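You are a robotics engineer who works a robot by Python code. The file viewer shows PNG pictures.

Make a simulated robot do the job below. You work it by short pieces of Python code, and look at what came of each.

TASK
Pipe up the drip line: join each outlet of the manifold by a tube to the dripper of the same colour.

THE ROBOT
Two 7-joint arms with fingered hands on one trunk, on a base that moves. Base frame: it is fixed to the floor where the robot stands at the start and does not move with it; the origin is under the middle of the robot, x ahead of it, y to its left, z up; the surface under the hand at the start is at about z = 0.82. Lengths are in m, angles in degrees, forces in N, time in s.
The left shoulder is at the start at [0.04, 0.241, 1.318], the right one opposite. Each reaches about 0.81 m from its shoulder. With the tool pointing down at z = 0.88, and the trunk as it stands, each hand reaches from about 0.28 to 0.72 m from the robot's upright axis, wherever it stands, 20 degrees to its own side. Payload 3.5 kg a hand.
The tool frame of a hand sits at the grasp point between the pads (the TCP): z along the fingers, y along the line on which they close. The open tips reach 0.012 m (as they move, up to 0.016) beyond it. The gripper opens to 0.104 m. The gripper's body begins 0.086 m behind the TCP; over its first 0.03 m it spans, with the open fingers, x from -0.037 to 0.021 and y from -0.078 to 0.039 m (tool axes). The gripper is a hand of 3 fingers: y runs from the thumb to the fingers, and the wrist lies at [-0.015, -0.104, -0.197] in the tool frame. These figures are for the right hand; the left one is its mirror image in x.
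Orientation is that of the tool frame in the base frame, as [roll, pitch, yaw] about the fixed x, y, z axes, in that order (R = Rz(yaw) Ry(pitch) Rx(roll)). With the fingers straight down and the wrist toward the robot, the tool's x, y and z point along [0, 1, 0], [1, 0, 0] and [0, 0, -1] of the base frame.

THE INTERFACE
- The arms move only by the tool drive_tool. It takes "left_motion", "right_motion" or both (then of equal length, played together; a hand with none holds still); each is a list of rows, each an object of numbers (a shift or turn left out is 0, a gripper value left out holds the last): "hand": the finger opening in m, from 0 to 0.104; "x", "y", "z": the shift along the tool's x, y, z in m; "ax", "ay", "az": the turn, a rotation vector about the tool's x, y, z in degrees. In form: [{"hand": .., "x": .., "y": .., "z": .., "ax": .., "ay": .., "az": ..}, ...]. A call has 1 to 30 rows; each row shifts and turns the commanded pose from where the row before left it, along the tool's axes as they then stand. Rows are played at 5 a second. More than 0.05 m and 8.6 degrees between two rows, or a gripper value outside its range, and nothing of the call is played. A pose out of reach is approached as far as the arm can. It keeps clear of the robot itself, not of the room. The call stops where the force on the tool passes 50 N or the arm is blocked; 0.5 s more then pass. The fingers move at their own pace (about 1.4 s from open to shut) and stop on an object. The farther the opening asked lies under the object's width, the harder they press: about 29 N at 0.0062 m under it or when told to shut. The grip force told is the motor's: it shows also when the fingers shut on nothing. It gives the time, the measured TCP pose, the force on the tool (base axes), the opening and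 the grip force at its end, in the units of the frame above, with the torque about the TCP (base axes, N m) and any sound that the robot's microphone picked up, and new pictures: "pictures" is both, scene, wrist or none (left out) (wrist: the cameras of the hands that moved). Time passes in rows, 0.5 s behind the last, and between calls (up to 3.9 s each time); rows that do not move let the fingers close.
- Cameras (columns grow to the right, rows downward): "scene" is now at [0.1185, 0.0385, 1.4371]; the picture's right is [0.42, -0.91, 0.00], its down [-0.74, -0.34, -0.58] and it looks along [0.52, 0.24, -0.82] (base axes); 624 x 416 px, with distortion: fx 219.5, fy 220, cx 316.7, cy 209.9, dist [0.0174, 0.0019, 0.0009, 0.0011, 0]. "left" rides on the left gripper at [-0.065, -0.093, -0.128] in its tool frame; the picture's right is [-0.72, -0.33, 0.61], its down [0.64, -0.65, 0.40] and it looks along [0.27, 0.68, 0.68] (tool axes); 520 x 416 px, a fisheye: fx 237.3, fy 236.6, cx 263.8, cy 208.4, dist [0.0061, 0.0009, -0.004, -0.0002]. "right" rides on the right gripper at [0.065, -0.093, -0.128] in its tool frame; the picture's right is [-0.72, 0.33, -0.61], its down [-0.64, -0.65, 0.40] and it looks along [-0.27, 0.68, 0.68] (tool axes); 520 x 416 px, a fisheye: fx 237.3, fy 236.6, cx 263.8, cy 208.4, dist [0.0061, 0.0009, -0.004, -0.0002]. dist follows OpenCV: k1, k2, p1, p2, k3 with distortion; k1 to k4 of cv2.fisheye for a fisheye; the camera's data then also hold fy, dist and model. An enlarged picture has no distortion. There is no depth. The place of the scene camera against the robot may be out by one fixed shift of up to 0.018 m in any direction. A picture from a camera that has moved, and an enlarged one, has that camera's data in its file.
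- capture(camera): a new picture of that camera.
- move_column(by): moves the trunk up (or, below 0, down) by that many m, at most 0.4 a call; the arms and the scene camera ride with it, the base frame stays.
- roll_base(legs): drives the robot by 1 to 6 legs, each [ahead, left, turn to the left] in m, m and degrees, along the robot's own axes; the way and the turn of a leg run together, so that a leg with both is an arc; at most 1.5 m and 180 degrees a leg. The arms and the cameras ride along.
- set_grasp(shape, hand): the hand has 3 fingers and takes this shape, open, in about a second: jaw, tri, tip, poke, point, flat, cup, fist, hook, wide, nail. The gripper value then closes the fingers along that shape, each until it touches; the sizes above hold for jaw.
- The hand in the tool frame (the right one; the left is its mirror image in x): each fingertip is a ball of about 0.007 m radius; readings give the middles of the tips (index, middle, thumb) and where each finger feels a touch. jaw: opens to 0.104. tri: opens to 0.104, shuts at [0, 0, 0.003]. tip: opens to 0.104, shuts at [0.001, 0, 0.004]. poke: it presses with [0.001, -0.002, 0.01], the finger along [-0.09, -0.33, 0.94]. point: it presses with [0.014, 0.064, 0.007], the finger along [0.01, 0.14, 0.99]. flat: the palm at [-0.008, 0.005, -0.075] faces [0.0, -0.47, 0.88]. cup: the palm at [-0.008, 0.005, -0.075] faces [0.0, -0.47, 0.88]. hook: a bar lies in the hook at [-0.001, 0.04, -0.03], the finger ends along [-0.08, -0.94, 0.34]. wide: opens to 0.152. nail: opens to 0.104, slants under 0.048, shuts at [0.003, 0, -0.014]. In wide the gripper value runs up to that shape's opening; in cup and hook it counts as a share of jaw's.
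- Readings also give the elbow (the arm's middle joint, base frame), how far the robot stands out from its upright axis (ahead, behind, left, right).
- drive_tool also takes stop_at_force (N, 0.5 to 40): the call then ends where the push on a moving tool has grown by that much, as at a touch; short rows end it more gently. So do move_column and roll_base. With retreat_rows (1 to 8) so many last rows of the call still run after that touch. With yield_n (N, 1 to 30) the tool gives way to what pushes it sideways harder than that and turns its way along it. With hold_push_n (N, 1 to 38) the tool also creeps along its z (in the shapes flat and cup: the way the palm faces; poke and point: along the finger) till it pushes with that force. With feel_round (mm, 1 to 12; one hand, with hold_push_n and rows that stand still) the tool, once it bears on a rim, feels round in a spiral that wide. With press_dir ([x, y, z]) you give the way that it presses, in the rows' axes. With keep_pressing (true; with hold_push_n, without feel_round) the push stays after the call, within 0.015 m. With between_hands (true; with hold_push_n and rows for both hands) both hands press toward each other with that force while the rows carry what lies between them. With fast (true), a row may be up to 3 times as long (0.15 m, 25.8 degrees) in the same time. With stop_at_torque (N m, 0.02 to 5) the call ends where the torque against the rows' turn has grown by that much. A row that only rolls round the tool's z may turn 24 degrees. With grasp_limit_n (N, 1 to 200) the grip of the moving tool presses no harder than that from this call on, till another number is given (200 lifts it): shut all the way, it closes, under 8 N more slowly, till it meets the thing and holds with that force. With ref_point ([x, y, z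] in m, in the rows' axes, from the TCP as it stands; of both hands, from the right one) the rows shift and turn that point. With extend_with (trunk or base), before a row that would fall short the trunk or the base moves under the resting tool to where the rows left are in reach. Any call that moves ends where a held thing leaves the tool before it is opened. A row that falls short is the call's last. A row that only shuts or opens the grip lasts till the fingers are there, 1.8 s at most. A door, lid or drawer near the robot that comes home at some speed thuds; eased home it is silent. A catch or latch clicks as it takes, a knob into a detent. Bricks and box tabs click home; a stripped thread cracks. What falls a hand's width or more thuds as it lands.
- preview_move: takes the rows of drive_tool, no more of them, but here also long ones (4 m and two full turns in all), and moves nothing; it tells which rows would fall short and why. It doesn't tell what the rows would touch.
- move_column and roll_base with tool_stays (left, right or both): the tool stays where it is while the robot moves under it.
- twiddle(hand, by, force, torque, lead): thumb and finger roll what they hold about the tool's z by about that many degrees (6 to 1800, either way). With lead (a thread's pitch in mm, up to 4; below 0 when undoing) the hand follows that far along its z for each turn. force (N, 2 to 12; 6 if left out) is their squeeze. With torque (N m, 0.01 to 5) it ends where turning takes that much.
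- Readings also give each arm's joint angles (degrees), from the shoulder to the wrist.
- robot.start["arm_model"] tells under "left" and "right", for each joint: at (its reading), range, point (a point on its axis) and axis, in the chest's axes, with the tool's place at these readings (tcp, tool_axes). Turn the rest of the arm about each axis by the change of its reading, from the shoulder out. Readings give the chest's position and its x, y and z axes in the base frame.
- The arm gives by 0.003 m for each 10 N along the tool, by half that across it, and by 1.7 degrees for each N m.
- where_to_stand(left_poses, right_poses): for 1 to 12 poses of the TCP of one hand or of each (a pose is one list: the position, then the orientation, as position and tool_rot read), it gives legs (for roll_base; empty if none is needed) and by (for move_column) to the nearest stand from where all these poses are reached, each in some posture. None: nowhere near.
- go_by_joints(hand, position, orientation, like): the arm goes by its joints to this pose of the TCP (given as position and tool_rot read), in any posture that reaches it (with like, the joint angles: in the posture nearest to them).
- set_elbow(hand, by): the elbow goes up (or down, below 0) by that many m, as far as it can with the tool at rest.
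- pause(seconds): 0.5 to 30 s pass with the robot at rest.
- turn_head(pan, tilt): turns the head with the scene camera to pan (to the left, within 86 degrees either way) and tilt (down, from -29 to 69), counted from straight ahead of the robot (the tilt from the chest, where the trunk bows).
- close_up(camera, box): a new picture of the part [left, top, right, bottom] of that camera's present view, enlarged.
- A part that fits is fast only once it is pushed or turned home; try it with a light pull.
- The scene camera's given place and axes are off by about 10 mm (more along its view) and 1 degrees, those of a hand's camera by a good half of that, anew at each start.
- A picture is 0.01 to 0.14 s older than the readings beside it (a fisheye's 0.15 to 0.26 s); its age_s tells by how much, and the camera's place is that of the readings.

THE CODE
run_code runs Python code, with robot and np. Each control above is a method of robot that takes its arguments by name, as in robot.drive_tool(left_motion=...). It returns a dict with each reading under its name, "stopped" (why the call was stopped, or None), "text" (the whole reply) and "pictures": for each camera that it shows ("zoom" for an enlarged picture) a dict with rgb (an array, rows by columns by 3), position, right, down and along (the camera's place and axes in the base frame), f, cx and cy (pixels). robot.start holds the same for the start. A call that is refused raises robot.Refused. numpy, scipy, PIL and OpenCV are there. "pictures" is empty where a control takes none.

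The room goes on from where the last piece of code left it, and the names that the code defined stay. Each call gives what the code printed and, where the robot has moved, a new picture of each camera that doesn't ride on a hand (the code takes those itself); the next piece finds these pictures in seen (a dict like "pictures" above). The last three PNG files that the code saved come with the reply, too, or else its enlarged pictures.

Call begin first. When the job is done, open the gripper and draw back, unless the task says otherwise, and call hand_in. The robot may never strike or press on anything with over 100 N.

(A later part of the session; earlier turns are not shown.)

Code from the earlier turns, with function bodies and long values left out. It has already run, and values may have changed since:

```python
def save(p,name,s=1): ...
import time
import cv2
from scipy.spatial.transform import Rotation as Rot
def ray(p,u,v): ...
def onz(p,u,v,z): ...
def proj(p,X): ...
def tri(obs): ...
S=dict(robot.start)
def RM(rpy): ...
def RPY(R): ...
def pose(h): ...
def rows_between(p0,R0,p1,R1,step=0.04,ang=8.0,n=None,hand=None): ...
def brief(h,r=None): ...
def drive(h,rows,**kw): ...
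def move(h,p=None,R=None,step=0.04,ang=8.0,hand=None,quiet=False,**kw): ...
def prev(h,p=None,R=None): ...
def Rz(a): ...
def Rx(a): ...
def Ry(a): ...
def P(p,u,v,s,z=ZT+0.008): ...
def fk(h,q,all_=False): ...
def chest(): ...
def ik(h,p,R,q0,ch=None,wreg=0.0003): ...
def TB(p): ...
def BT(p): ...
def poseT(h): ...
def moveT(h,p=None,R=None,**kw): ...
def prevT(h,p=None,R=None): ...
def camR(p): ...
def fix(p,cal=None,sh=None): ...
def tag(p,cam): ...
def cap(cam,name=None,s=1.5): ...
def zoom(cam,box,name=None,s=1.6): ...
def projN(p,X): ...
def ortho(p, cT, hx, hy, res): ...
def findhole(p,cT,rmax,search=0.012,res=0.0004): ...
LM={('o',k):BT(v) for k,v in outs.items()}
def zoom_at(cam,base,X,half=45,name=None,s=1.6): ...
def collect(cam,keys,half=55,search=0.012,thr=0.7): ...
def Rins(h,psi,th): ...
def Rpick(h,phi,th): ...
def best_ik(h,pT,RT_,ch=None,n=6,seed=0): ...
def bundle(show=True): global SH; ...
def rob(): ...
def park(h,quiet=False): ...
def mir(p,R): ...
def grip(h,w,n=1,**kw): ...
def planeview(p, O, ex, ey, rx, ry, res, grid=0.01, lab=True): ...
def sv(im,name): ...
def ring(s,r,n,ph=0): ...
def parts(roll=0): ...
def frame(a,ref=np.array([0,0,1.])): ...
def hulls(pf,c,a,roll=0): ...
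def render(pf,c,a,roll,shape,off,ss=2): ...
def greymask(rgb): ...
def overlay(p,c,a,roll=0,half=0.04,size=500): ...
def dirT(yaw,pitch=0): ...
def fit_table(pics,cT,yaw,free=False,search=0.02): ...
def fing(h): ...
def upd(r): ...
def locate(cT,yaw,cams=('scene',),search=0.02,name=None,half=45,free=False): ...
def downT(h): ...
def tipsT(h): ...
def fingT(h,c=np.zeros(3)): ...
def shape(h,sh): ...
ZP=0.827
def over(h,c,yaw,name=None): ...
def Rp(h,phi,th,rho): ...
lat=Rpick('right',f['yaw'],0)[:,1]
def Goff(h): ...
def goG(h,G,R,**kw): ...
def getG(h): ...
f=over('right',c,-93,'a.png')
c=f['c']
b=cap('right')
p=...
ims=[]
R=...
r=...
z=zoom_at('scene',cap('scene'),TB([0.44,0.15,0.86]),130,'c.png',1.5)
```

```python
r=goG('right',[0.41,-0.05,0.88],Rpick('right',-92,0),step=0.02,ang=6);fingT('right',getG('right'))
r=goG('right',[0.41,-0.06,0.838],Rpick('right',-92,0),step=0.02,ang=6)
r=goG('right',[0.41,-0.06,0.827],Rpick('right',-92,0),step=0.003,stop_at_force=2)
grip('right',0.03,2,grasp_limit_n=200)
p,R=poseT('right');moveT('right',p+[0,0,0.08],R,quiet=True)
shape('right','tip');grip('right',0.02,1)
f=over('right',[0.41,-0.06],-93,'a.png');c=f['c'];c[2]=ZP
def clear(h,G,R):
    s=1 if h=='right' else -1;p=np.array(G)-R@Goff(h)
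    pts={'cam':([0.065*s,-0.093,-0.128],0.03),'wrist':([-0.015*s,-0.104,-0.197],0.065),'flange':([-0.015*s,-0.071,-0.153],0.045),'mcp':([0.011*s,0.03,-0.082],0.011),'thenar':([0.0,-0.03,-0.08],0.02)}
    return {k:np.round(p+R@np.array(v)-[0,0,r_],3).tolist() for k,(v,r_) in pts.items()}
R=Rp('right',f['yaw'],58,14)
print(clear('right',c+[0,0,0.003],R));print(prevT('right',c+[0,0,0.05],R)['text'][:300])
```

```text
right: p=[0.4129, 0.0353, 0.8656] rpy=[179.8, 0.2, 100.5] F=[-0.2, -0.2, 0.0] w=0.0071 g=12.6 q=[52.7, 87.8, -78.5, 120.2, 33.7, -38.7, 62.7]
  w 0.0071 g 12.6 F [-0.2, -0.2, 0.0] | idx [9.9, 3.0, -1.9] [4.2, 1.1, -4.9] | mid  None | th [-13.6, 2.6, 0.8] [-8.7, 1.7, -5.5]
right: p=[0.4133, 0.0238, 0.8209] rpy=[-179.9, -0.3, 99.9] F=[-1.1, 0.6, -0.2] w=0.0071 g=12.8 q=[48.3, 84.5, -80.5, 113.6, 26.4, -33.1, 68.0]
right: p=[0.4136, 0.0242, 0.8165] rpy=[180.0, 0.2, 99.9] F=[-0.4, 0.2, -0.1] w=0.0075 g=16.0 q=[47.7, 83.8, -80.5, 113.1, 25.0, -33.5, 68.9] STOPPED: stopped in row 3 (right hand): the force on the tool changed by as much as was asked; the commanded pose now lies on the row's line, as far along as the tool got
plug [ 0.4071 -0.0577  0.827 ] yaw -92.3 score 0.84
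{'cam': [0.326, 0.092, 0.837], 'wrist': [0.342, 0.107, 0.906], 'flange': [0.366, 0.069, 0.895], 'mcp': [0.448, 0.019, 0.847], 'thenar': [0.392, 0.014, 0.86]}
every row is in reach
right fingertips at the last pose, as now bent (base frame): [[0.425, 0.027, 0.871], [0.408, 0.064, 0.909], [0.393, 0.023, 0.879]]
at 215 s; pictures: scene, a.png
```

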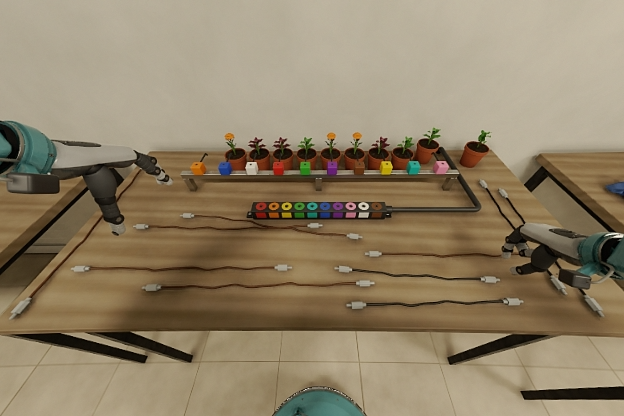

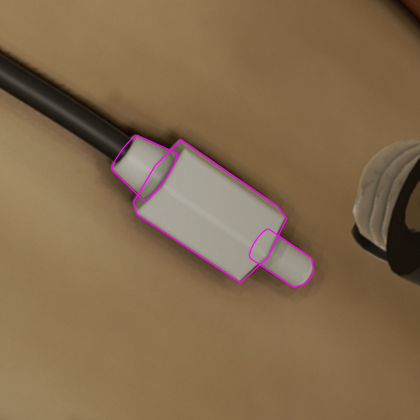

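```python
lat=Rpick('right',f['yaw'],0)[:,1]
goG('right',c+[0,0,0.045],R,hand=0.023);
goG('right',c-0.001*lat+[0,0,0.016],R,step=0.015,stop_at_force=3);fingT('right',c)
goG('right',c-0.001*lat+[0,0,0.012],R,step=0.015,stop_at_force=3);fingT('right',c)
r=goG('right',c-0.001*lat+[0,0,0.0],R,step=0.002,stop_at_force=2.0);fingT('right',c)
r=upd(robot.drive_tool(right_motion=[{}]*4,hold_push_n=4,press_dir=downT('right')));fingT('right',c)
b=cap('right');ims=[zoom_at('right',b,TB(c),50)['rgb']]
r=grip('right',0.0,5,grasp_limit_n=2,hold_push_n=4,press_dir=downT('right'));fingT('right',c)
ims.append(zoom_at('right',b,TB(c),50)['rgb'])
r=grip('right',0.0,4,grasp_limit_n=6,hold_push_n=3,press_dir=downT('right'));fingT('right',c)
ims.append(zoom_at('right',b,TB(c),50)['rgb']);sv(np.hstack(ims),'b.png')
```

```text
right: p=[0.4115, 0.0311, 0.8743] rpy=[-154.7, 55.5, 120.9] F=[-0.6, 0.6, -0.5] w=0.021 g=0.0 q=[56.3, 56.4, -85.5, 117.8, 8.7, -106.6, 39.1]
right: p=[0.4068, 0.031, 0.8452] rpy=[-154.8, 55.3, 120.8] F=[-0.1, 0.0, 0.2] w=0.021 g=0.1 q=[53.4, 54.7, -86.6, 114.0, 6.3, -103.9, 41.4]
  w 0.021 g 0.1 F [-0.1, 0.0, 0.2] | idx [13.8, -0.3, 11.7] None | mid  None | th [-22.9, 1.7, 21.8] None
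right: p=[0.4096, 0.03, 0.8394] rpy=[-154.8, 55.3, 120.8] F=[-1.0, -0.1, -0.1] w=0.021 g=0.2 q=[53.1, 54.2, -86.7, 112.9, 6.0, -103.3, 41.5]
  w 0.021 g 0.2 F [-1.0, -0.1, -0.1] | idx [16.3, -1.9, 5.9] None | mid  None | th [-20.4, 0.1, 16.0] None
right: p=[0.4097, 0.0318, 0.8328] rpy=[-154.8, 55.3, 120.8] F=[-0.4, 0.1, 0.3] w=0.0224 g=0.2 q=[52.6, 53.4, -86.8, 111.6, 5.5, -102.7, 41.8] STOPPED: stopped in row 5 (right hand): the force on the tool changed by as much as was asked; the commanded pose now lies on the row's line, as far along as the tool got
  w 0.0224 g 0.2 F [-0.4, 0.1, 0.3] | idx [16.8, -0.2, -0.7] [17.0, -5.7, -8.0] | mid  None | th [-19.9, 1.8, 9.4] None
  w 0.0229 g 0.0 F [0.0, 0.0, 3.7] | idx [16.8, -0.4, -0.9] [16.8, -6.0, -8.0] | mid  None | th [-20.0, 1.6, 9.1] None
  w 0.0106 g 1.5 F [1.1, -0.9, 4.4] | idx [13.3, -0.1, -1.0] [11.7, -4.5, -5.6] | mid  None | th [-11.3, 1.1, 6.4] [-5.8, 0.3, 4.2]
  w 0.0113 g 5.5 F [-0.1, -0.6, 3.2] | idx [11.3, 0.2, 0.1] [8.1, -2.2, -2.2] | mid  None | th [-12.3, 1.1, 6.2] [-6.8, 2.6, 2.7]
at 225 s; pictures: scene, b.png
```

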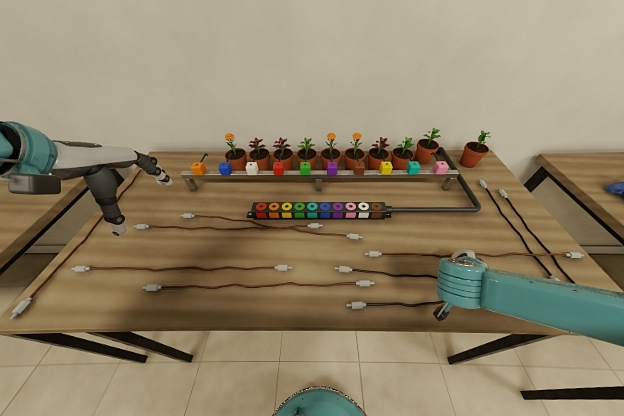

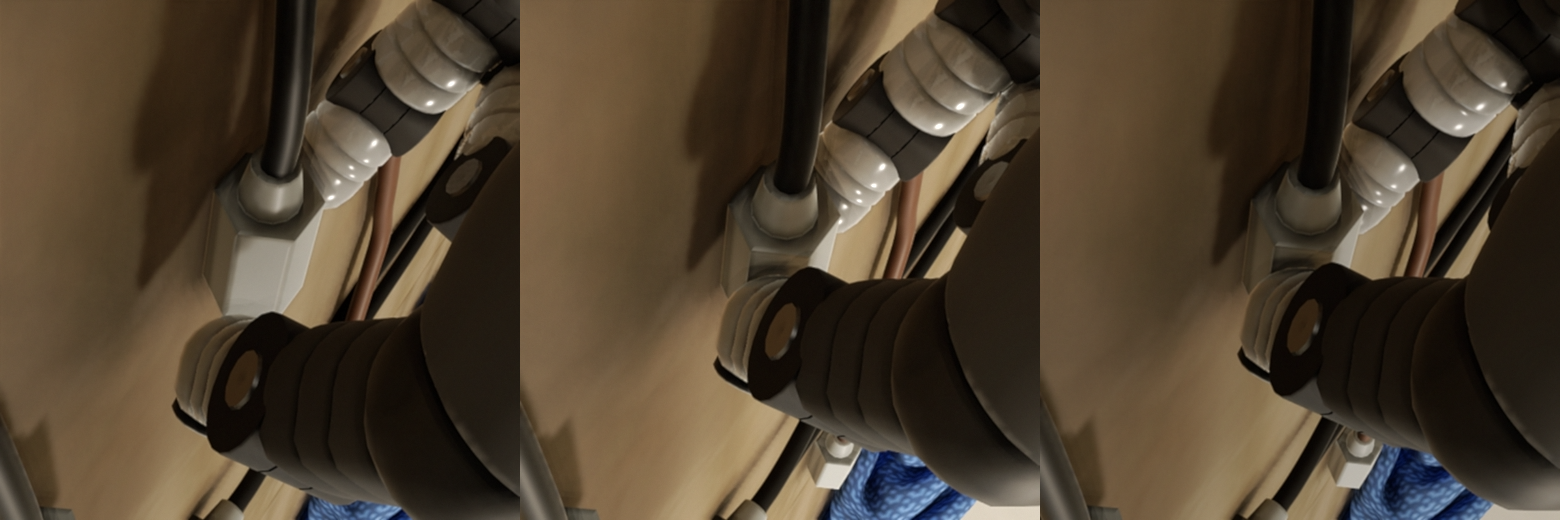

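```python
for i in range(2):
    p,R=poseT('right');r=moveT('right',p+[0,0,0.006],R,step=0.006,quiet=True);fingT('right',getG('right'));print(r['stopped'])
b=cap('right');ims=[zoom_at('right',b,TB(getG('right')),50)['rgb']]
if not r['stopped'] and S.get('right_touch'):
  for F in(10,15,20,28):
    r=grip('right',0.0,4,grasp_limit_n=F);fingT('right',getG('right'));print(F,r['stopped'])
    if F in(15,28): ims.append(zoom_at('right',b,TB(getG('right')),50)['rgb'])
    if r['stopped']: break
sv(np.hstack(ims),'b.png')
```

```text
w 0.0118 g 2.9 F [-0.1, -0.3, -0.1] | idx [12.9, -0.8, -3.2] [7.2, -1.3, -4.4] | mid  None | th [-11.4, 1.3, 1.7] [-6.2, 0.9, -0.2]
None
  w 0.0117 g 2.7 F [-0.3, 0.3, -0.1] | idx [12.9, -0.8, -3.3] [7.9, -0.5, -4.2] | mid  None | th [-12.1, 1.9, 3.6] [-6.5, 1.3, -0.2]
None
  w 0.0 g 1.2 F [0.1, 0.5, 0.6] | idx [6.1, -0.8, -3.4] None | mid  None | th [-6.9, 0.6, 2.3] None
10 stopped in row 4 (right hand): the held thing left the tool; the commanded pose is now the measured one
at 227 s; pictures: scene, b.png
```

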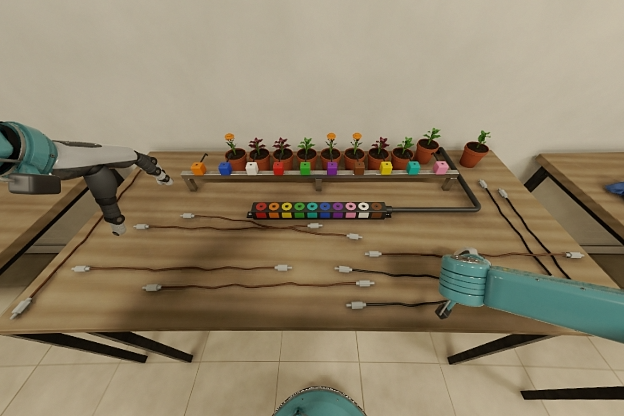

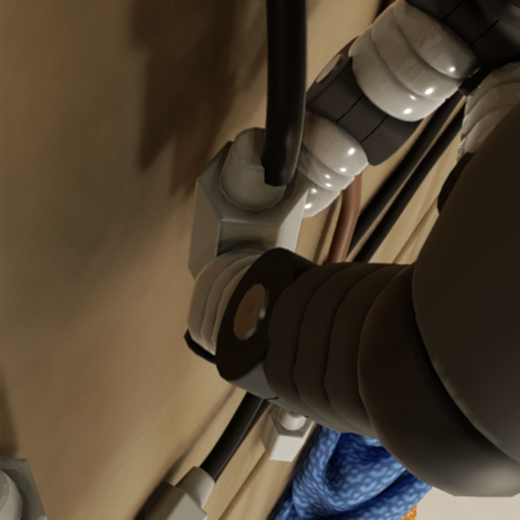

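```python
ZT=0.8197;ZP=0.8267
def axT(yaw): return np.array([np.cos(np.radians(yaw)),np.sin(np.radians(yaw)),0])
def nailpick(h,c,yaw,s=-0.003,th=0,w=0.028,F=20,flip=False,look=True):
    shape(h,'nail');grip(h,0.02,1,grasp_limit_n=200)
    ya=yaw+(180 if flip else 0)
    if look:
        goG(h,np.array([c[0],c[1],ZP+0.07]),Rpick(h,ya,0),hand=0.02,quiet=True);grip(h,0.045,2)
        f=locate(c,yaw,cams=(h,),search=0.012,name='a.png');c=f['c'].copy();yaw=f['yaw'];ya=yaw+(180 if flip else 0)
        if f['score']<0.6: print('poor fit');return None
    c=np.array([c[0],c[1],ZP]);g=c+s*axT(yaw);R=Rpick(h,ya,th)
    goG(h,g+[0,0,0.03],R,hand=w-0.006,quiet=True)
    goG(h,g+[0,0,0.016],R,step=0.02,hand=w,quiet=True)
    r=goG(h,g+[0,0,-0.003],R,step=0.002,stop_at_force=2.0,quiet=True);fingT(h,c)
    if getG(h)[2]>ZP+0.006: print('stopped high',r['stopped']);return None
    r=upd(robot.drive_tool(**{h+'_motion':[{}]*3},hold_push_n=3,press_dir=downT(h)))
    r=grip(h,0.0,4,grasp_limit_n=5,hold_push_n=3,press_dir=downT(h));fingT(h,c)
    r=grip(h,0.0,2,grasp_limit_n=10)
    p,R=poseT(h);r=moveT(h,p+[0,0,0.012],R,step=0.006,quiet=True)
    if r['stopped']: print(r['stopped']);return None
    r=grip(h,0.0,3,grasp_limit_n=F);fingT(h,getG(h))
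    if r['stopped'] or not S.get(h+'_touch'): print('lost',r['stopped']);return None
    return True
p,R=poseT('right');moveT('right',p+[0,0,0.07],R,hand=0.02,quiet=True)
ok=nailpick('right',c,-92);print(ok)
if ok:
    G=getG('right');R=poseT('right')[1]
    r=goG('right',G+[0,0.02,0.08],R,step=0.015)
    print(prevT('right',[0.50,0.2,1.0],Rins('right',50,8))['text'][:300])
```

```text
plug [ 0.3897 -0.056   0.827 ] yaw -102.3 score 0.89
  w 0.0277 g 0.1 F [0.4, -0.2, 2.8] | idx [23.7, -1.3, 0.1] None | mid  None | th [-19.6, 7.4, 3.7] None
  w 0.0089 g 4.8 F [-1.0, -0.2, 2.1] | idx [13.2, 2.0, -0.6] [8.5, 4.0, -0.1] | mid  None | th [-12.9, 7.8, 2.7] [-8.1, 6.7, -0.0]
  w 0.0073 g 19.5 F [-0.1, -0.4, 0.3] | idx [8.1, -1.2, -0.9] [4.5, -0.5, -1.7] | mid  None | th [-14.3, 2.4, -0.2] [-8.4, 2.7, -2.3]
True
right: p=[0.388, 0.0475, 0.9046] rpy=[179.9, 0.2, 89.3] F=[-0.5, 0.2, -1.0] w=0.0068 g=19.8 q=[44.7, 90.6, -65.9, 132.1, 32.1, -54.5, 76.6]
every row is in reach
right fingertips at the last pose, as now bent (base frame): [[0.45, 0.283, 1.005], [0.418, 0.248, 0.999], [0.429, 0.293, 1.005]]
at 245 s; pictures: scene, a.png
```

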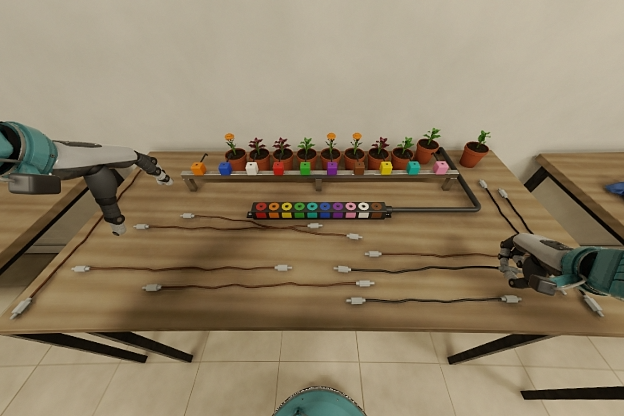

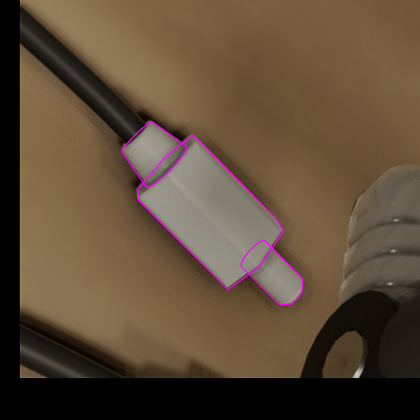

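```python
r=goG('right',[0.45,0.05,0.99],Rins('right',75,55),step=0.025,ang=6)
r=goG('right',[0.58,0.20,1.02],Rins('right',50,8),step=0.025,ang=6);upd(robot.pause(seconds=1));fingT('right',getG('right'));print(BT(S['right_elbow']))
b=cap('right');zr=zoom_at('right',b,TB(getG('right')),50)
bs=cap('scene');zs=zoom_at('scene',bs,TB(getG('right')),52)
bl=cap('left','c.png')
p,R=pose('right')
a=-R[:,0];cc=TB(getG('right'))+0.003*a
sv(np.hstack([overlay(zr,cc,a),overlay(zs,cc,a)]),'a.png')
W=p+R@np.array([-0.015,-0.104,-0.197])
zw=zoom_at('scene',bs,W,120);d=W-fix(zw)['position'];d/=np.linalg.norm(d);ex=np.cross(d,[0,0,1.]);ex/=np.linalg.norm(ex);ey=np.cross(d,ex)
sv(planeview(zw,W,ex,ey,(-0.15,0.15),(-0.12,0.12),0.0004,0.02),'b.png')
P_,R_,pts,axs=fk('right',S['right_joint angles'],True);c_,C_=chest();print('axis6',BT(C_@axs[5]),'view',BT(d),BT(ex),BT(ey))
```

```text
right: p=[0.4303, 0.149, 0.9765] rpy=[180.0, -35.2, 87.3] F=[-0.2, 0.3, 0.8] w=0.0067 g=20.2 q=[48.2, 88.1, -60.5, 126.6, 51.4, -30.2, 83.6]
right: p=[0.5348, 0.3294, 1.0163] rpy=[-179.1, -81.9, 60.7] F=[0.6, -0.9, 0.3] w=0.0065 g=19.7 q=[29.1, 38.0, -41.5, 111.4, -20.8, -37.8, 148.7]
  w 0.0065 g 20.0 F [-0.6, -0.4, 0.4] | idx [6.9, -4.6, 0.4] [5.3, -2.8, 0.5] | mid  None | th [-9.9, 8.9, 1.0] [-6.2, 6.5, 1.1]
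[ 0.1776 -0.058   0.9951]
axis6 [ 0.1968 -0.4161  0.8878] view [ 0.4664 -0.5091 -0.7234] [-0.7374 -0.6755  0.    ] [-0.4887  0.5334 -0.6904]
at 252 s; pictures: scene, c.png, a.png, b.png
```

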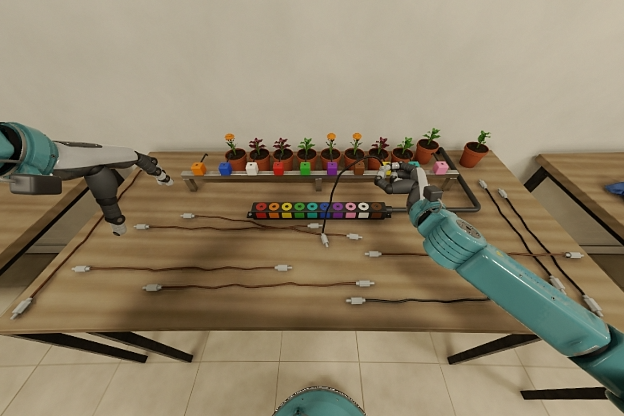

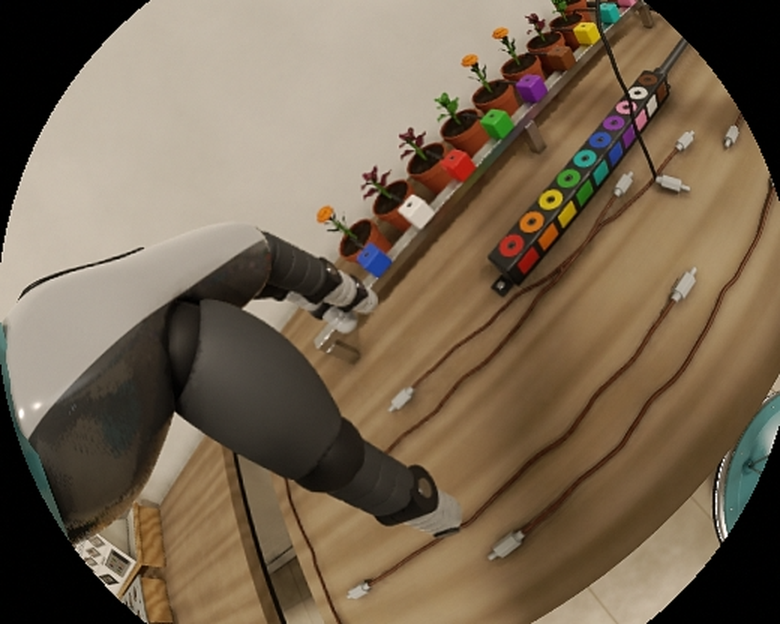

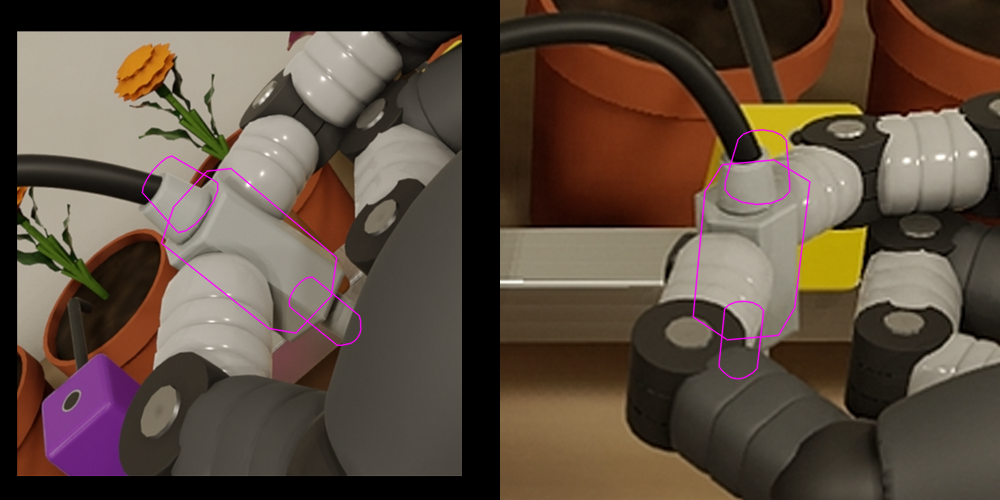

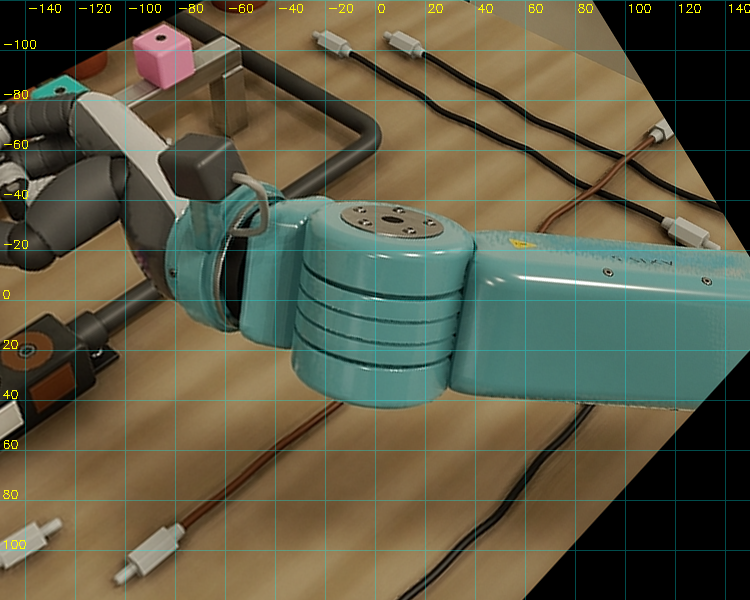

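```python
from scipy.ndimage import map_coordinates
def hand_caps(h):
    s=1 if h=='right' else -1;T=np.array(S[h+'_fingertips']);p,R=pose(h);v=lambda x,y,z:np.array([x*s,y,z])
    if S[h+'_shape']=='nail':
        ip=v(0.001,T[2][1]-0.0205,-0.021);dip=v(0.004,T[0][1]+0.018,-0.0165)
        C=[(T[2],ip,0.0082),(ip,v(0,-0.041,-0.05),0.0095),(v(0,-0.037,-0.062),v(0,-0.03,-0.09),0.016),(T[0],dip,0.007),(dip,v(0.006,0.048,-0.037),0.0075),(v(-0.009,0.033,-0.029),v(-0.009,0.003,-0.031),0.0075)]
    else:
        ip=v(0,T[2][1]-0.0115,-0.0165);dip=v(0.001*0+T[0][0]*s,T[0][1]+0.0105,-0.0095)
        C=[(T[2],ip,0.0082),(ip,v(0,-0.036,-0.05),0.0095),(v(0,-0.033,-0.062),v(0,-0.03,-0.09),0.016),(T[0],dip,0.007),(dip,v(0.004,0.033,-0.034),0.0075)]
    return [(p+R@a,p+R@b,r) for a,b,r in C]
def depth_caps(pf,caps,shape_):
    D=np.full(shape_,9.0,np.float32)
    sp=[(a+(b-a)*t,r) for a,b,r in caps for t in np.linspace(0,1,14)]
    for X,r in sorted(sp,key=lambda q:-np.linalg.norm(q[0]-pf['position'])):
        d=X-pf['position'];n=np.linalg.norm(d)
        if d@pf['along']<0.01: continue
        e1=np.cross(d,[0.3,0.1,1.]);e1/=np.linalg.norm(e1);e2=np.cross(d/n,e1);an=np.arange(16)*np.pi/8
        u=projN(pf,X+r*(np.cos(an)[:,None]*e1+np.sin(an)[:,None]*e2))
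        if np.abs(u).max()>5000: continue
        cv2.fillConvexPoly(D,np.round(u).astype(np.int32),float(n))
    return D
def _hexedges():
    P_=[];Tn=[];N1=[];N2=[];an=np.arange(7)*np.pi/3;V=np.c_[np.zeros(7),np.cos(an),np.sin(an)]*0.0081;fn=lambda k:np.array([0,np.cos((k+0.5)*np.pi/3),np.sin((k+0.5)*np.pi/3)]);ex=np.array([1.,0,0])
    for k in range(6):
        for s in np.linspace(-0.011,0.011,12): P_.append(V[k]+s*ex);Tn.append(ex);N1.append(fn(k));N2.append(fn(k-1))
        for sg in(-1,1):
            for t in np.linspace(0.12,0.88,5): P_.append(V[k]+(V[k+1]-V[k])*t+sg*0.012*ex);Tn.append((V[k+1]-V[k])/0.0081);N1.append(fn(k));N2.append(sg*ex)
    return map(np.array,(P_,Tn,N1,N2))
HP,HT,HN1,HN2=_hexedges()
def edge_pts(C,F,o):
    # C (n,3), F (n,3,3): returns points, tangents (base frame) and visibility
    n=len(C);ol=np.einsum('nji,nj->ni',F,o-C);vd=ol/np.linalg.norm(ol,axis=1,keepdims=True)
    vis=(np.maximum(vd@HN1.T,vd@HN2.T)>0.03)
    ex=np.array([1.,0,0]);nn=np.cross(ex,vd);sn=np.linalg.norm(nn,axis=1,keepdims=True);nn/=sn;tw=np.cross(nn,ex);up=np.cross(vd,nn)
    Ps=[];Ts=[]
    for sg in(-1,1):
        for s in np.linspace(0.013,0.022,7): Ps.append(s*ex+sg*0.0031*nn);Ts.append(np.tile(ex,(n,1)))
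        for s,r in zip(np.linspace(-0.013,-0.0195,5),np.linspace(0.0049,0.0038,5)): Ps.append(s*ex+sg*r*nn);Ts.append(ex+sg*0.16*nn)
    for a in np.radians(np.linspace(-70,70,7)):
        Ps.append(0.0213*ex+0.0029*(np.cos(a)*up+np.sin(a)*nn));Ts.append(-np.sin(a)*up+np.cos(a)*nn)
        Ps.append(-0.020*ex+0.0037*(np.cos(a)*tw+np.sin(a)*nn));Ts.append(-np.sin(a)*tw+np.cos(a)*nn)
    Ps=np.stack(Ps,1);Ts=np.stack(Ts,1);v2=np.ones(Ps.shape[:2],bool)
    for t in np.linspace(0.002,0.03,10):
        Q=Ps+t*vd[:,None];v2&=~((np.abs(Q[...,0])<0.012)&(np.hypot(Q[...,1],Q[...,2])<0.0075))
    P_=np.concatenate([np.broadcast_to(HP,(n,)+HP.shape),Ps],1);T_=np.concatenate([np.broadcast_to(HT,(n,)+HT.shape),Ts],1)
    return C[:,None]+np.einsum('nij,nkj->nki',F,P_),np.einsum('nij,nkj->nki',F,T_),np.concatenate([vis,v2],1)
def fit_edges(pics,c0,F0,caps,sig=(0.0025,0.0025,0.0025,0.25,0.12,0.12),seed=0,n=300,runs=3):
    rng=np.random.default_rng(seed);D=[]
    for p in pics:
        pf=fix(p);ppm=p['f']/((c0-pf['position'])@pf['along'])*0.001;I=np.log(p['rgb'].astype(np.float32)+25);L=[]
        for b in(0.9,0.5,0.25):
            sg=max(b*ppm,0.8);J=cv2.GaussianBlur(I,(0,0),sg);gx=cv2.Sobel(J,-1,1,0,ksize=3)/8*sg;gy=cv2.Sobel(J,-1,0,1,ksize=3)/8*sg
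            L.append(np.stack([(gx*gx).mean(-1),(gx*gy).mean(-1),(gy*gy).mean(-1)],-1))
        D.append((pf,L,depth_caps(pf,caps,p['rgb'].shape[:2])))
    sig=np.array(sig)
    def un(X): return c0+X[:,:3]@F0.T,F0@Rot.from_rotvec(X[:,3:]*[0,1,1]).as_matrix()@Rot.from_rotvec(X[:,3:]*[1,0,0]).as_matrix()
    def score(X,lv):
        C,F=un(X);tot=0
        for pf,L,Dp in D:
            P_,T_,vis=edge_pts(C,F,pf['position']);u=projN(pf,P_);t=projN(pf,P_+1e-4*T_)-u;ln=np.linalg.norm(t,axis=-1);t/=ln[...,None]+1e-12
            H,W=Dp.shape;ins=(u[...,0]>2)&(u[...,0]<W-3)&(u[...,1]>2)&(u[...,1]<H-3);ui=np.clip(np.round(u).astype(int),0,[W-1,H-1])
            vis&=ins&(Dp[ui[...,1],ui[...,0]]>np.linalg.norm(P_-pf['position'],axis=-1)+0.002)
            M=cv2.remap(L[lv],u[...,0].astype(np.float32),u[...,1].astype(np.float32),cv2.INTER_LINEAR)
            gn=M[...,0]*t[...,1]**2-2*M[...,1]*t[...,0]*t[...,1]+M[...,2]*t[...,0]**2;gt=M[...,0]+M[...,2]-gn
            q=(gn-2*gt)/(gn+2*gt+0.018**2);w=vis*ln/np.percentile(ln,90)
            tot=tot+(np.maximum(q,0)*w).sum(1)/(w.sum(1)+15)
        return tot/len(D)-0.004*((X/sig)**2).sum(1)
    res=[]
    for run in range(runs):
        mu=np.zeros(6) if run==0 else rng.normal(size=6)*sig*0.6;Cv=np.diag(sig**2)
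        for it in range(21):
            X=rng.multivariate_normal(mu,Cv,n);sc=score(X,min(it//6,2));E=X[np.argsort(-sc)[:n//10]]
            Cv=0.35*Cv+0.65*((E-mu).T@(E-mu))/len(E);mu=E.mean(0)
        res.append((float(score(mu[None],2)[0]),mu))
    res.sort(key=lambda q:-q[0]);C,F=un(res[0][1][None]);tips=[(un(m[None])[0][0]+0.024*un(m[None])[1][0][:,0]) for s_,m in res]
    ims=[]
    for p,(pf,L,Dp) in zip(pics,D):
        P_,T_,vis=edge_pts(C,F,pf['position']);u=projN(pf,P_[0]);u0=projN(pf,C[0]);s=480/(2*0.034*p['f']/((C[0]-pf['position'])@pf['along']))
        M=np.array([[s,0,240-s*u0[0]],[0,s,240-s*u0[1]]]);im=cv2.warpAffine(p['rgb'],M,(480,480),flags=cv2.INTER_CUBIC)
        H,W=Dp.shape;ui=np.clip(np.round(u).astype(int),0,[W-1,H-1]);oc=Dp[ui[:,1],ui[:,0]]>np.linalg.norm(P_[0]-pf['position'],axis=-1)+0.002
        for uu,v,o_ in zip(u*s+M[:,2],vis[0],oc):
            if v: cv2.circle(im,(int(uu[0]*8),int(uu[1]*8)),11,(255,0,255) if o_ else (0,140,255),-1,cv2.LINE_AA,3)
        ims.append(im)
    return dict(c=C[0],F=F[0],scores=[round(s_,3) for s_,m in res],spread=[round(float(np.linalg.norm(t-tips[0]))*1000,1) for t in tips],img=np.hstack(ims))
INH={}
def inhand(h,cams=None,name='a.png',prior=None,sig=None,**kw):
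    p,R=pose(h);s=1 if h=='right' else -1;T=np.array(S[h+'_fingertips'])
    if prior is None:
        Ft=np.array([[-s,0,0],[0,1,0],[0,0,-s]],float);ct=(T[0]+T[2])/2+np.array([-0.003*s,0,0.003])
    else: ct,Ft=prior
    c0=p+R@ct;pics=[zoom_at(cam,cap(cam),c0,52 if cam=='scene' else 50) for cam in (cams or (h,'scene'))]
    if sig is not None: kw['sig']=sig
    f=fit_edges(pics,c0,R@Ft,hand_caps(h),**kw);f['pics']=pics
    ct=R.T@(f['c']-p);Ft=R.T@f['F'];INH[h]=(ct,Ft);a=Ft[:,0];aT=BT(f['F'][:,0])
    print('in hand c',ct*1000,'theta %.1f side %.1f'%(np.degrees(np.arctan2(a[2],-s*a[0])),np.degrees(np.arcsin(a[1]))),'tip',(ct+0.024*a)*1000,'| axisT',aT,'tipT',BT(f['c']+0.024*f['F'][:,0]),f['scores'],f['spread'])
    if name: sv(f['img'],name)
    return f
t=time.time();f=inhand('right');print(time.time()-t)
```

```text
in hand c [ -1.7127  -1.2443 -14.7449] theta -5.2 side 2.5 tip [-25.5901  -0.2083 -16.9357] | axisT [-0.1182 -0.2021 -0.9722] tipT [0.5782 0.1957 0.9933] [0.418, 0.418, 0.417] [0.0, 0.0, 0.0]
11.089090347290039
at 253 s; pictures: a.png
```

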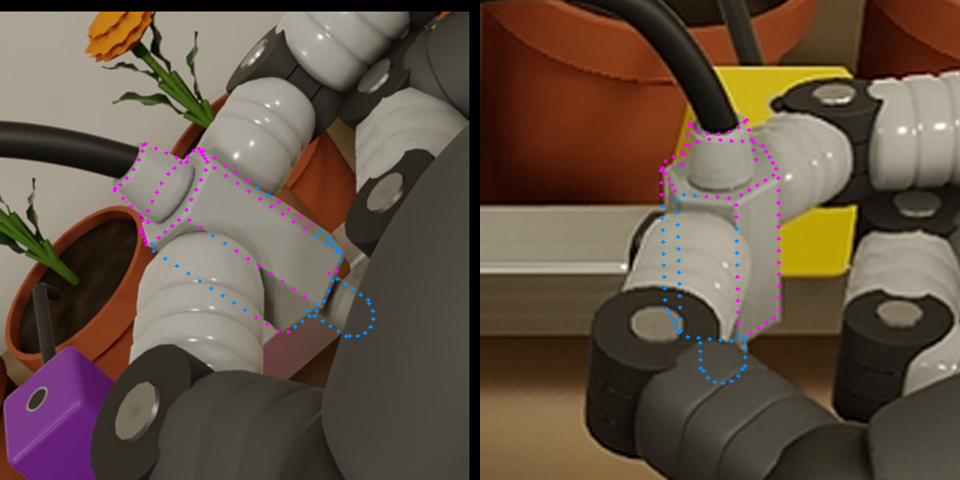

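```python
def tip_tool(h): ct,Ft=INH[h];return ct+0.024*Ft[:,0]
def getTip(h):
    p,R=poseT(h);return p+R@tip_tool(h)
def goTip(h,X,R,**kw): return moveT(h,np.array(X)-R@tip_tool(h),R,**kw)
def Ralign(h,psi,extra=0):
    # tool orientation that puts the held plug upright, then tilts the fingers down by extra
    R=Rins(h,psi,0);a=R@INH[h][1][:,0];v=np.cross(a,[0,0,-1.]);R=Rot.from_rotvec(v/np.linalg.norm(v)*np.arcsin(np.linalg.norm(v)) if a[2]<0 else v).as_matrix()@R
    return Rot.from_rotvec(np.radians(extra)*np.array([-np.sin(np.radians(psi)),np.cos(np.radians(psi)),0])).as_matrix()@R
H=LM[('d','brown')];R=Ralign('right',50,8);print(R@INH['right'][1][:,0],R[:,2])
print(prevT('right',H+[0,0,0.012]-R@tip_tool('right'),R)['text'][:300])
goTip('right',H+[-0.03,-0.02,0.05],R,step=0.03)
goTip('right',H+[0,0,0.012],R,step=0.015,stop_at_force=4);upd(robot.pause(seconds=0.5));print(BT(S['right_elbow']))
f=inhand('right',prior=INH['right']);print((getTip('right')-H)*1000)
cap('left','b.png')
```

```text
[-0.0895 -0.1066 -0.9903] [ 0.6436  0.7639 -0.0482]
every row is in reach
right fingertips at the last pose, as now bent (base frame): [[0.678, 0.368, 0.965], [0.646, 0.333, 0.956], [0.659, 0.377, 0.966]]
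right: p=[0.6515, 0.3575, 0.9995] rpy=[-143.9, -86.2, 26.0] F=[0.1, 1.0, -0.3] w=0.0065 g=20.2 q=[42.1, 21.0, -36.6, 75.1, -21.6, -15.9, 147.1]
right: p=[0.6772, 0.3851, 0.9655] rpy=[-135.4, -86.4, 17.2] F=[0.4, 0.2, -0.3] w=0.0065 g=20.3 q=[44.2, 7.0, -24.4, 55.0, -33.1, -3.2, 143.6]
[0.2635 0.0859 0.9976]
in hand c [ -1.8993  -2.7266 -15.8547] theta -5.7 side 0.7 tip [-25.7798  -2.4506 -18.2307] | axisT [-0.1172 -0.0887 -0.9891] tipT [0.7274 0.2236 0.9408] [0.373, 0.373, 0.371] [0.0, 0.1, 0.2]
[-2.9098  1.1768 14.4938]
at 258 s; pictures: scene, a.png, b.png
```

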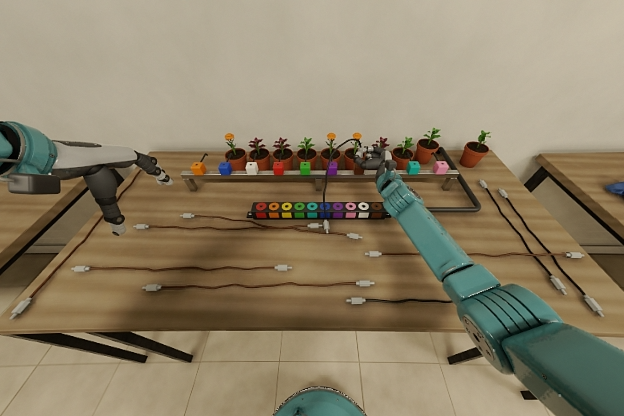

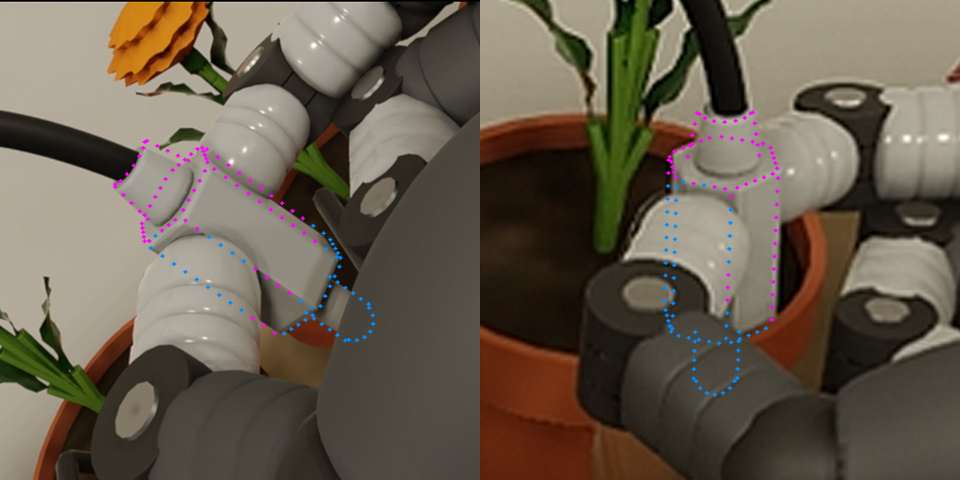

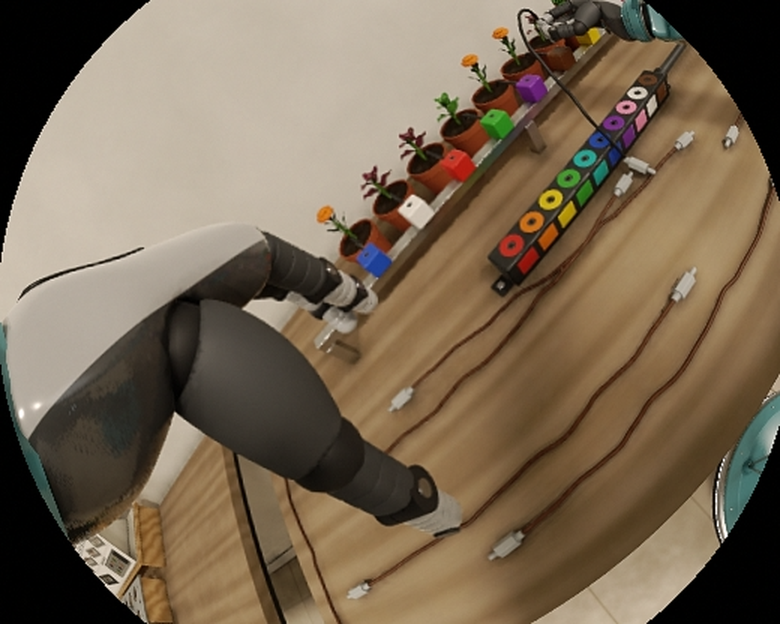

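```python
ct,Ft=INH['right'];INH['right']=(ct+np.array([0,0.0006,0.0004]),Ft)
def st(h,H,r=None):
    print('  tip-hole',np.round((getTip(h)-H)*1000,1),'F',S[h+'_wrist_force'],'g',S[h+'_grasp_force'],'tips',(np.array(S[h+'_fingertips'])*1000).round(1).tolist(),'touch',[t is not None for t in S.get(h+'_touch') or []], (r or {}).get('stopped') or '', (r or {}).get('sound') or '')
R=poseT('right')[1]
r=goTip('right',H+[0,0,0.005],R,step=0.005,stop_at_force=3,quiet=True);st('right',H,r)
r=goTip('right',H+[0,0,-0.011],R,step=0.002,stop_at_force=3,quiet=True);st('right',H,r)
print([k for k in r.keys()]);print(r['text'][-400:])
f=inhand('right',prior=INH['right'],name='a.png');print((getTip('right')-H)*1000)
zoom_at('left',cap('left'),TB(H),40,'b.png',1.3)
```

```text
tip-hole [0.9 0.7 4.1] F [-0.6, 0.2, -0.1] g 19.9 tips [[2.8, 8.2, -13.9], [-8.8, -2.6, -59.6], [2.5, -13.2, -15.1]] touch [True, False, True]  
  tip-hole [ 1.1  0.2 -5.7] F [0.8, -1.0, 0.7] g 19.8 tips [[2.8, 8.2, -13.9], [-8.8, -2.6, -59.6], [3.6, -12.2, -15.4]] touch [True, False, True] stopped in row 7 (right hand): the force on the tool changed by as much as was asked; the commanded pose now lies on the row's line, as far along as the tool got 
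['stopped', 'text', 't', 'left_position', 'left_tool_rot', 'left_wrist_force', 'left_wrist_torque', 'left_gripper_width', 'left_grasp_force', 'left_shape', 'left_fingertips', 'left_joint angles', 'left_elbow', 'right_position', 'right_tool_rot', 'right_wrist_force', 'right_wrist_torque', 'right_gripper_width', 'right_grasp_force', 'right_shape', 'right_fingertips', 'right_touch', 'right_joint angles', 'right_elbow', "right joints allow a turn about the tool's z of", 'trunk travel left (down, up)', 'robot x, y, heading', 'stands out', 'chest position', 'chest axes', 'head pan, tilt', 'stopped in row 7 (right hand)', 'pictures']
x, y, heading: [-0.0717, 0.3461, 12.4]
stands out: [0.767, 0.24, 0.596, 0.308]
chest position: [-0.0333, 0.3539, 1.2214]
chest axes: [[0.9718, 0.206, -0.1147], [-0.2074, 0.9783, 0.0], [0.1122, 0.0238, 0.9934]]
head pan, tilt: [-0.1, 48.0]
stopped in row 7 (right hand): the force on the tool changed by as much as was asked; the commanded pose now lies on the row's line, as far along as the tool got
in hand c [ -0.4835  -2.7133 -16.1491] theta -5.7 side -0.3 tip [-24.3655  -2.8598 -18.5209] | axisT [-0.1305 -0.0772 -0.9884] tipT [0.7303 0.2227 0.9221] [0.43, 0.43, 0.429] [0.0, 0.0, 0.0]
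[-0.0361  0.3248 -4.1637]
at 261 s; pictures: scene, a.png, b.png
```

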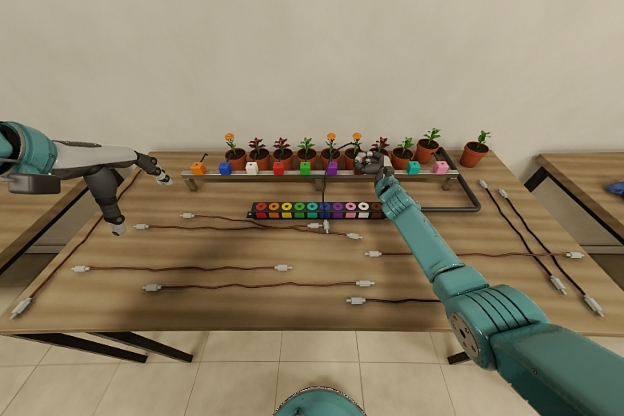

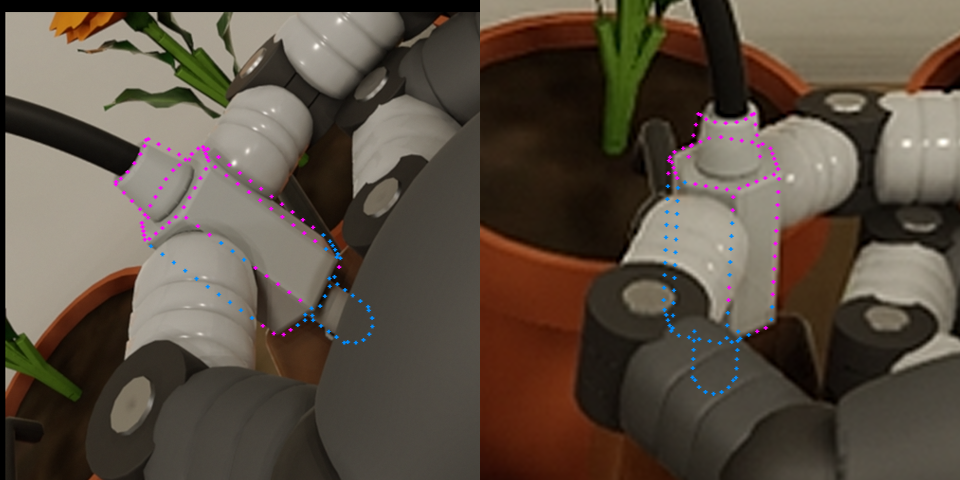

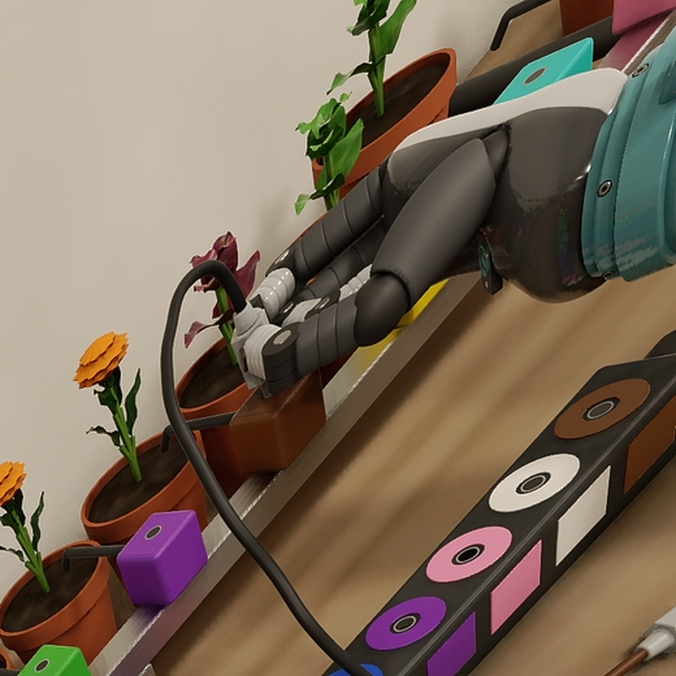

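```python
KNOWN=set(r.keys())
def extra(r):
    for l in r['text'].split('\n'):
        k=l.split(':')[0]
        if not any(k.startswith(x) for x in('t','left_','right_','right joints','left joints','trunk','robot x','stands','chest','head pan')) or 'sound' in l: print('   >>',l)
def push(h,F,n=4,**kw):
    return upd(robot.drive_tool(**{h+'_motion':[{}]*n},hold_push_n=F,press_dir=downT(h),**kw))
for F in(4,7,10):
    r=push('right',F,5);st('right',H,r);extra(r)
f=inhand('right',prior=INH['right'],name='a.png');print((getTip('right')-H)*1000)
zoom_at('left',cap('left'),TB(H),40,'b.png',1.3)
```

```text
tip-hole [ 0.2  0.4 -4.6] F [0.8, -0.3, 3.7] g 19.5 tips [[2.8, 8.2, -13.9], [-8.8, -2.6, -59.6], [3.6, -12.2, -15.4]] touch [True, False, True]  
  tip-hole [ 0.4  0.4 -5.7] F [0.6, -0.2, 6.8] g 19.8 tips [[3.9, 9.6, -14.0], [-8.8, -2.6, -59.6], [3.0, -13.3, -15.8]] touch [True, False, True]  
  tip-hole [-1.  -1.1 -6.1] F [-1.5, 0.3, 9.3] g 19.7 tips [[3.9, 9.6, -14.0], [-8.8, -2.6, -59.6], [4.4, -13.1, -15.1]] touch [True, False, True]  
in hand c [ -0.643   -2.5048 -14.4488] theta -5.6 side -0.6 tip [-24.527   -2.7452 -16.7927] | axisT [-0.1294 -0.0729 -0.9889] tipT [0.7305 0.2226 0.9199] [0.431, 0.43, 0.419] [0.0, 0.0, 0.6]
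[ 0.2176  0.1726 -6.367 ]
at 264 s; pictures: scene, a.png, b.png
```

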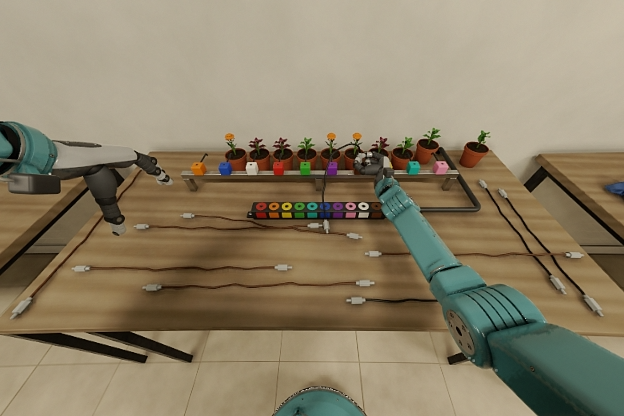

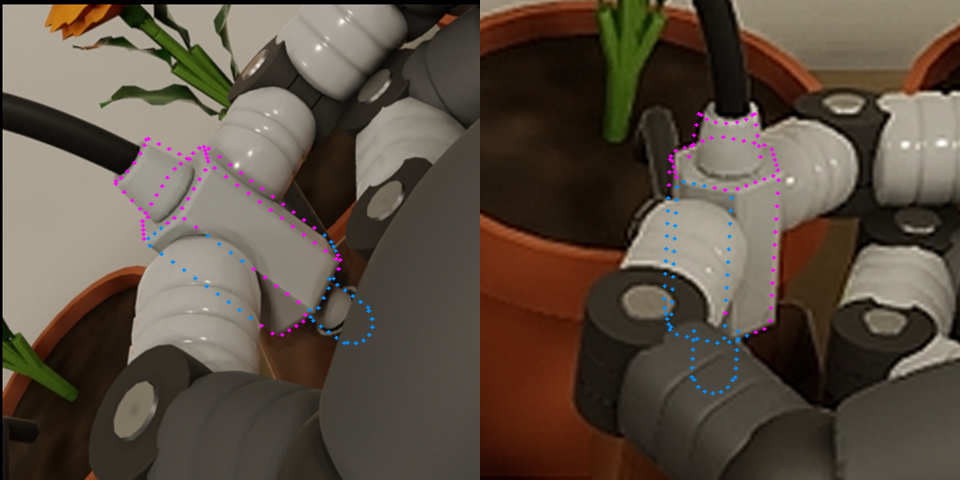

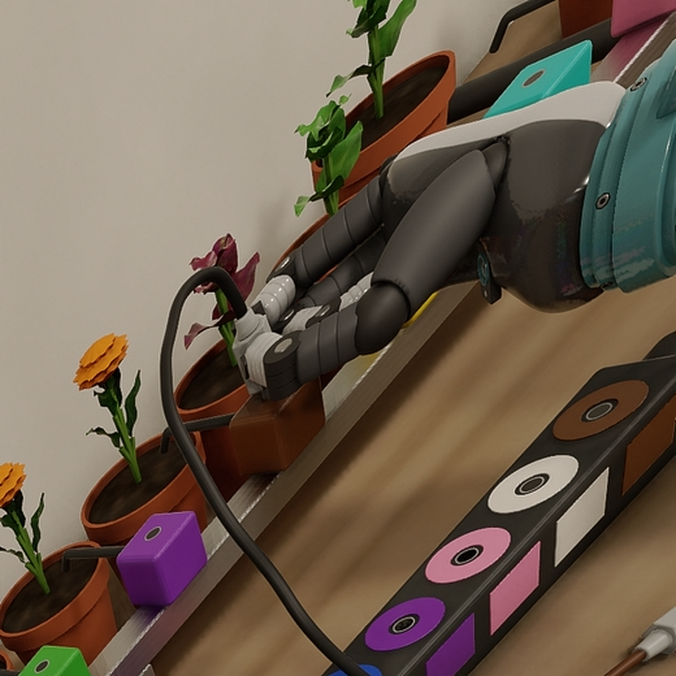

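```python
for F in(12,14,16):
    r=push('right',F,5);st('right',H,r);extra(r)
    if (getTip('right')-H)[2]<-0.0105: break
f=inhand('right',prior=INH['right'],name='a.png');print((getTip('right')-H)*1000)
zoom_at('left',cap('left'),TB(H),40,'b.png',1.3)
```

```text
tip-hole [ 0.3  0.3 -6.8] F [0.0, -1.6, 11.3] g 20.2 tips [[3.9, 9.6, -14.0], [-8.8, -2.6, -59.6], [4.4, -13.1, -15.1]] touch [True, False, True]  
  tip-hole [ 0.9  0.8 -7.6] F [0.7, -2.6, 14.4] g 19.9 tips [[3.9, 9.6, -14.0], [-8.8, -2.6, -59.6], [4.4, -13.1, -15.1]] touch [True, False, True]  
  tip-hole [ 1.   0.9 -7.9] F [0.3, -2.6, 16.8] g 19.9 tips [[3.9, 9.6, -14.0], [-8.8, -2.6, -59.6], [4.4, -13.1, -15.1]] touch [True, False, True]  
in hand c [ -0.4113  -0.3848 -14.0111] theta -6.1 side 0.2 tip [-24.2766  -0.2977 -16.5483] | axisT [-0.1182 -0.0931 -0.9886] tipT [0.7333 0.2219 0.9186] [0.452, 0.451, 0.451] [0.0, 0.1, 0.1]
[ 2.9988 -0.4532 -7.7359]
at 268 s; pictures: scene, a.png, b.png
```

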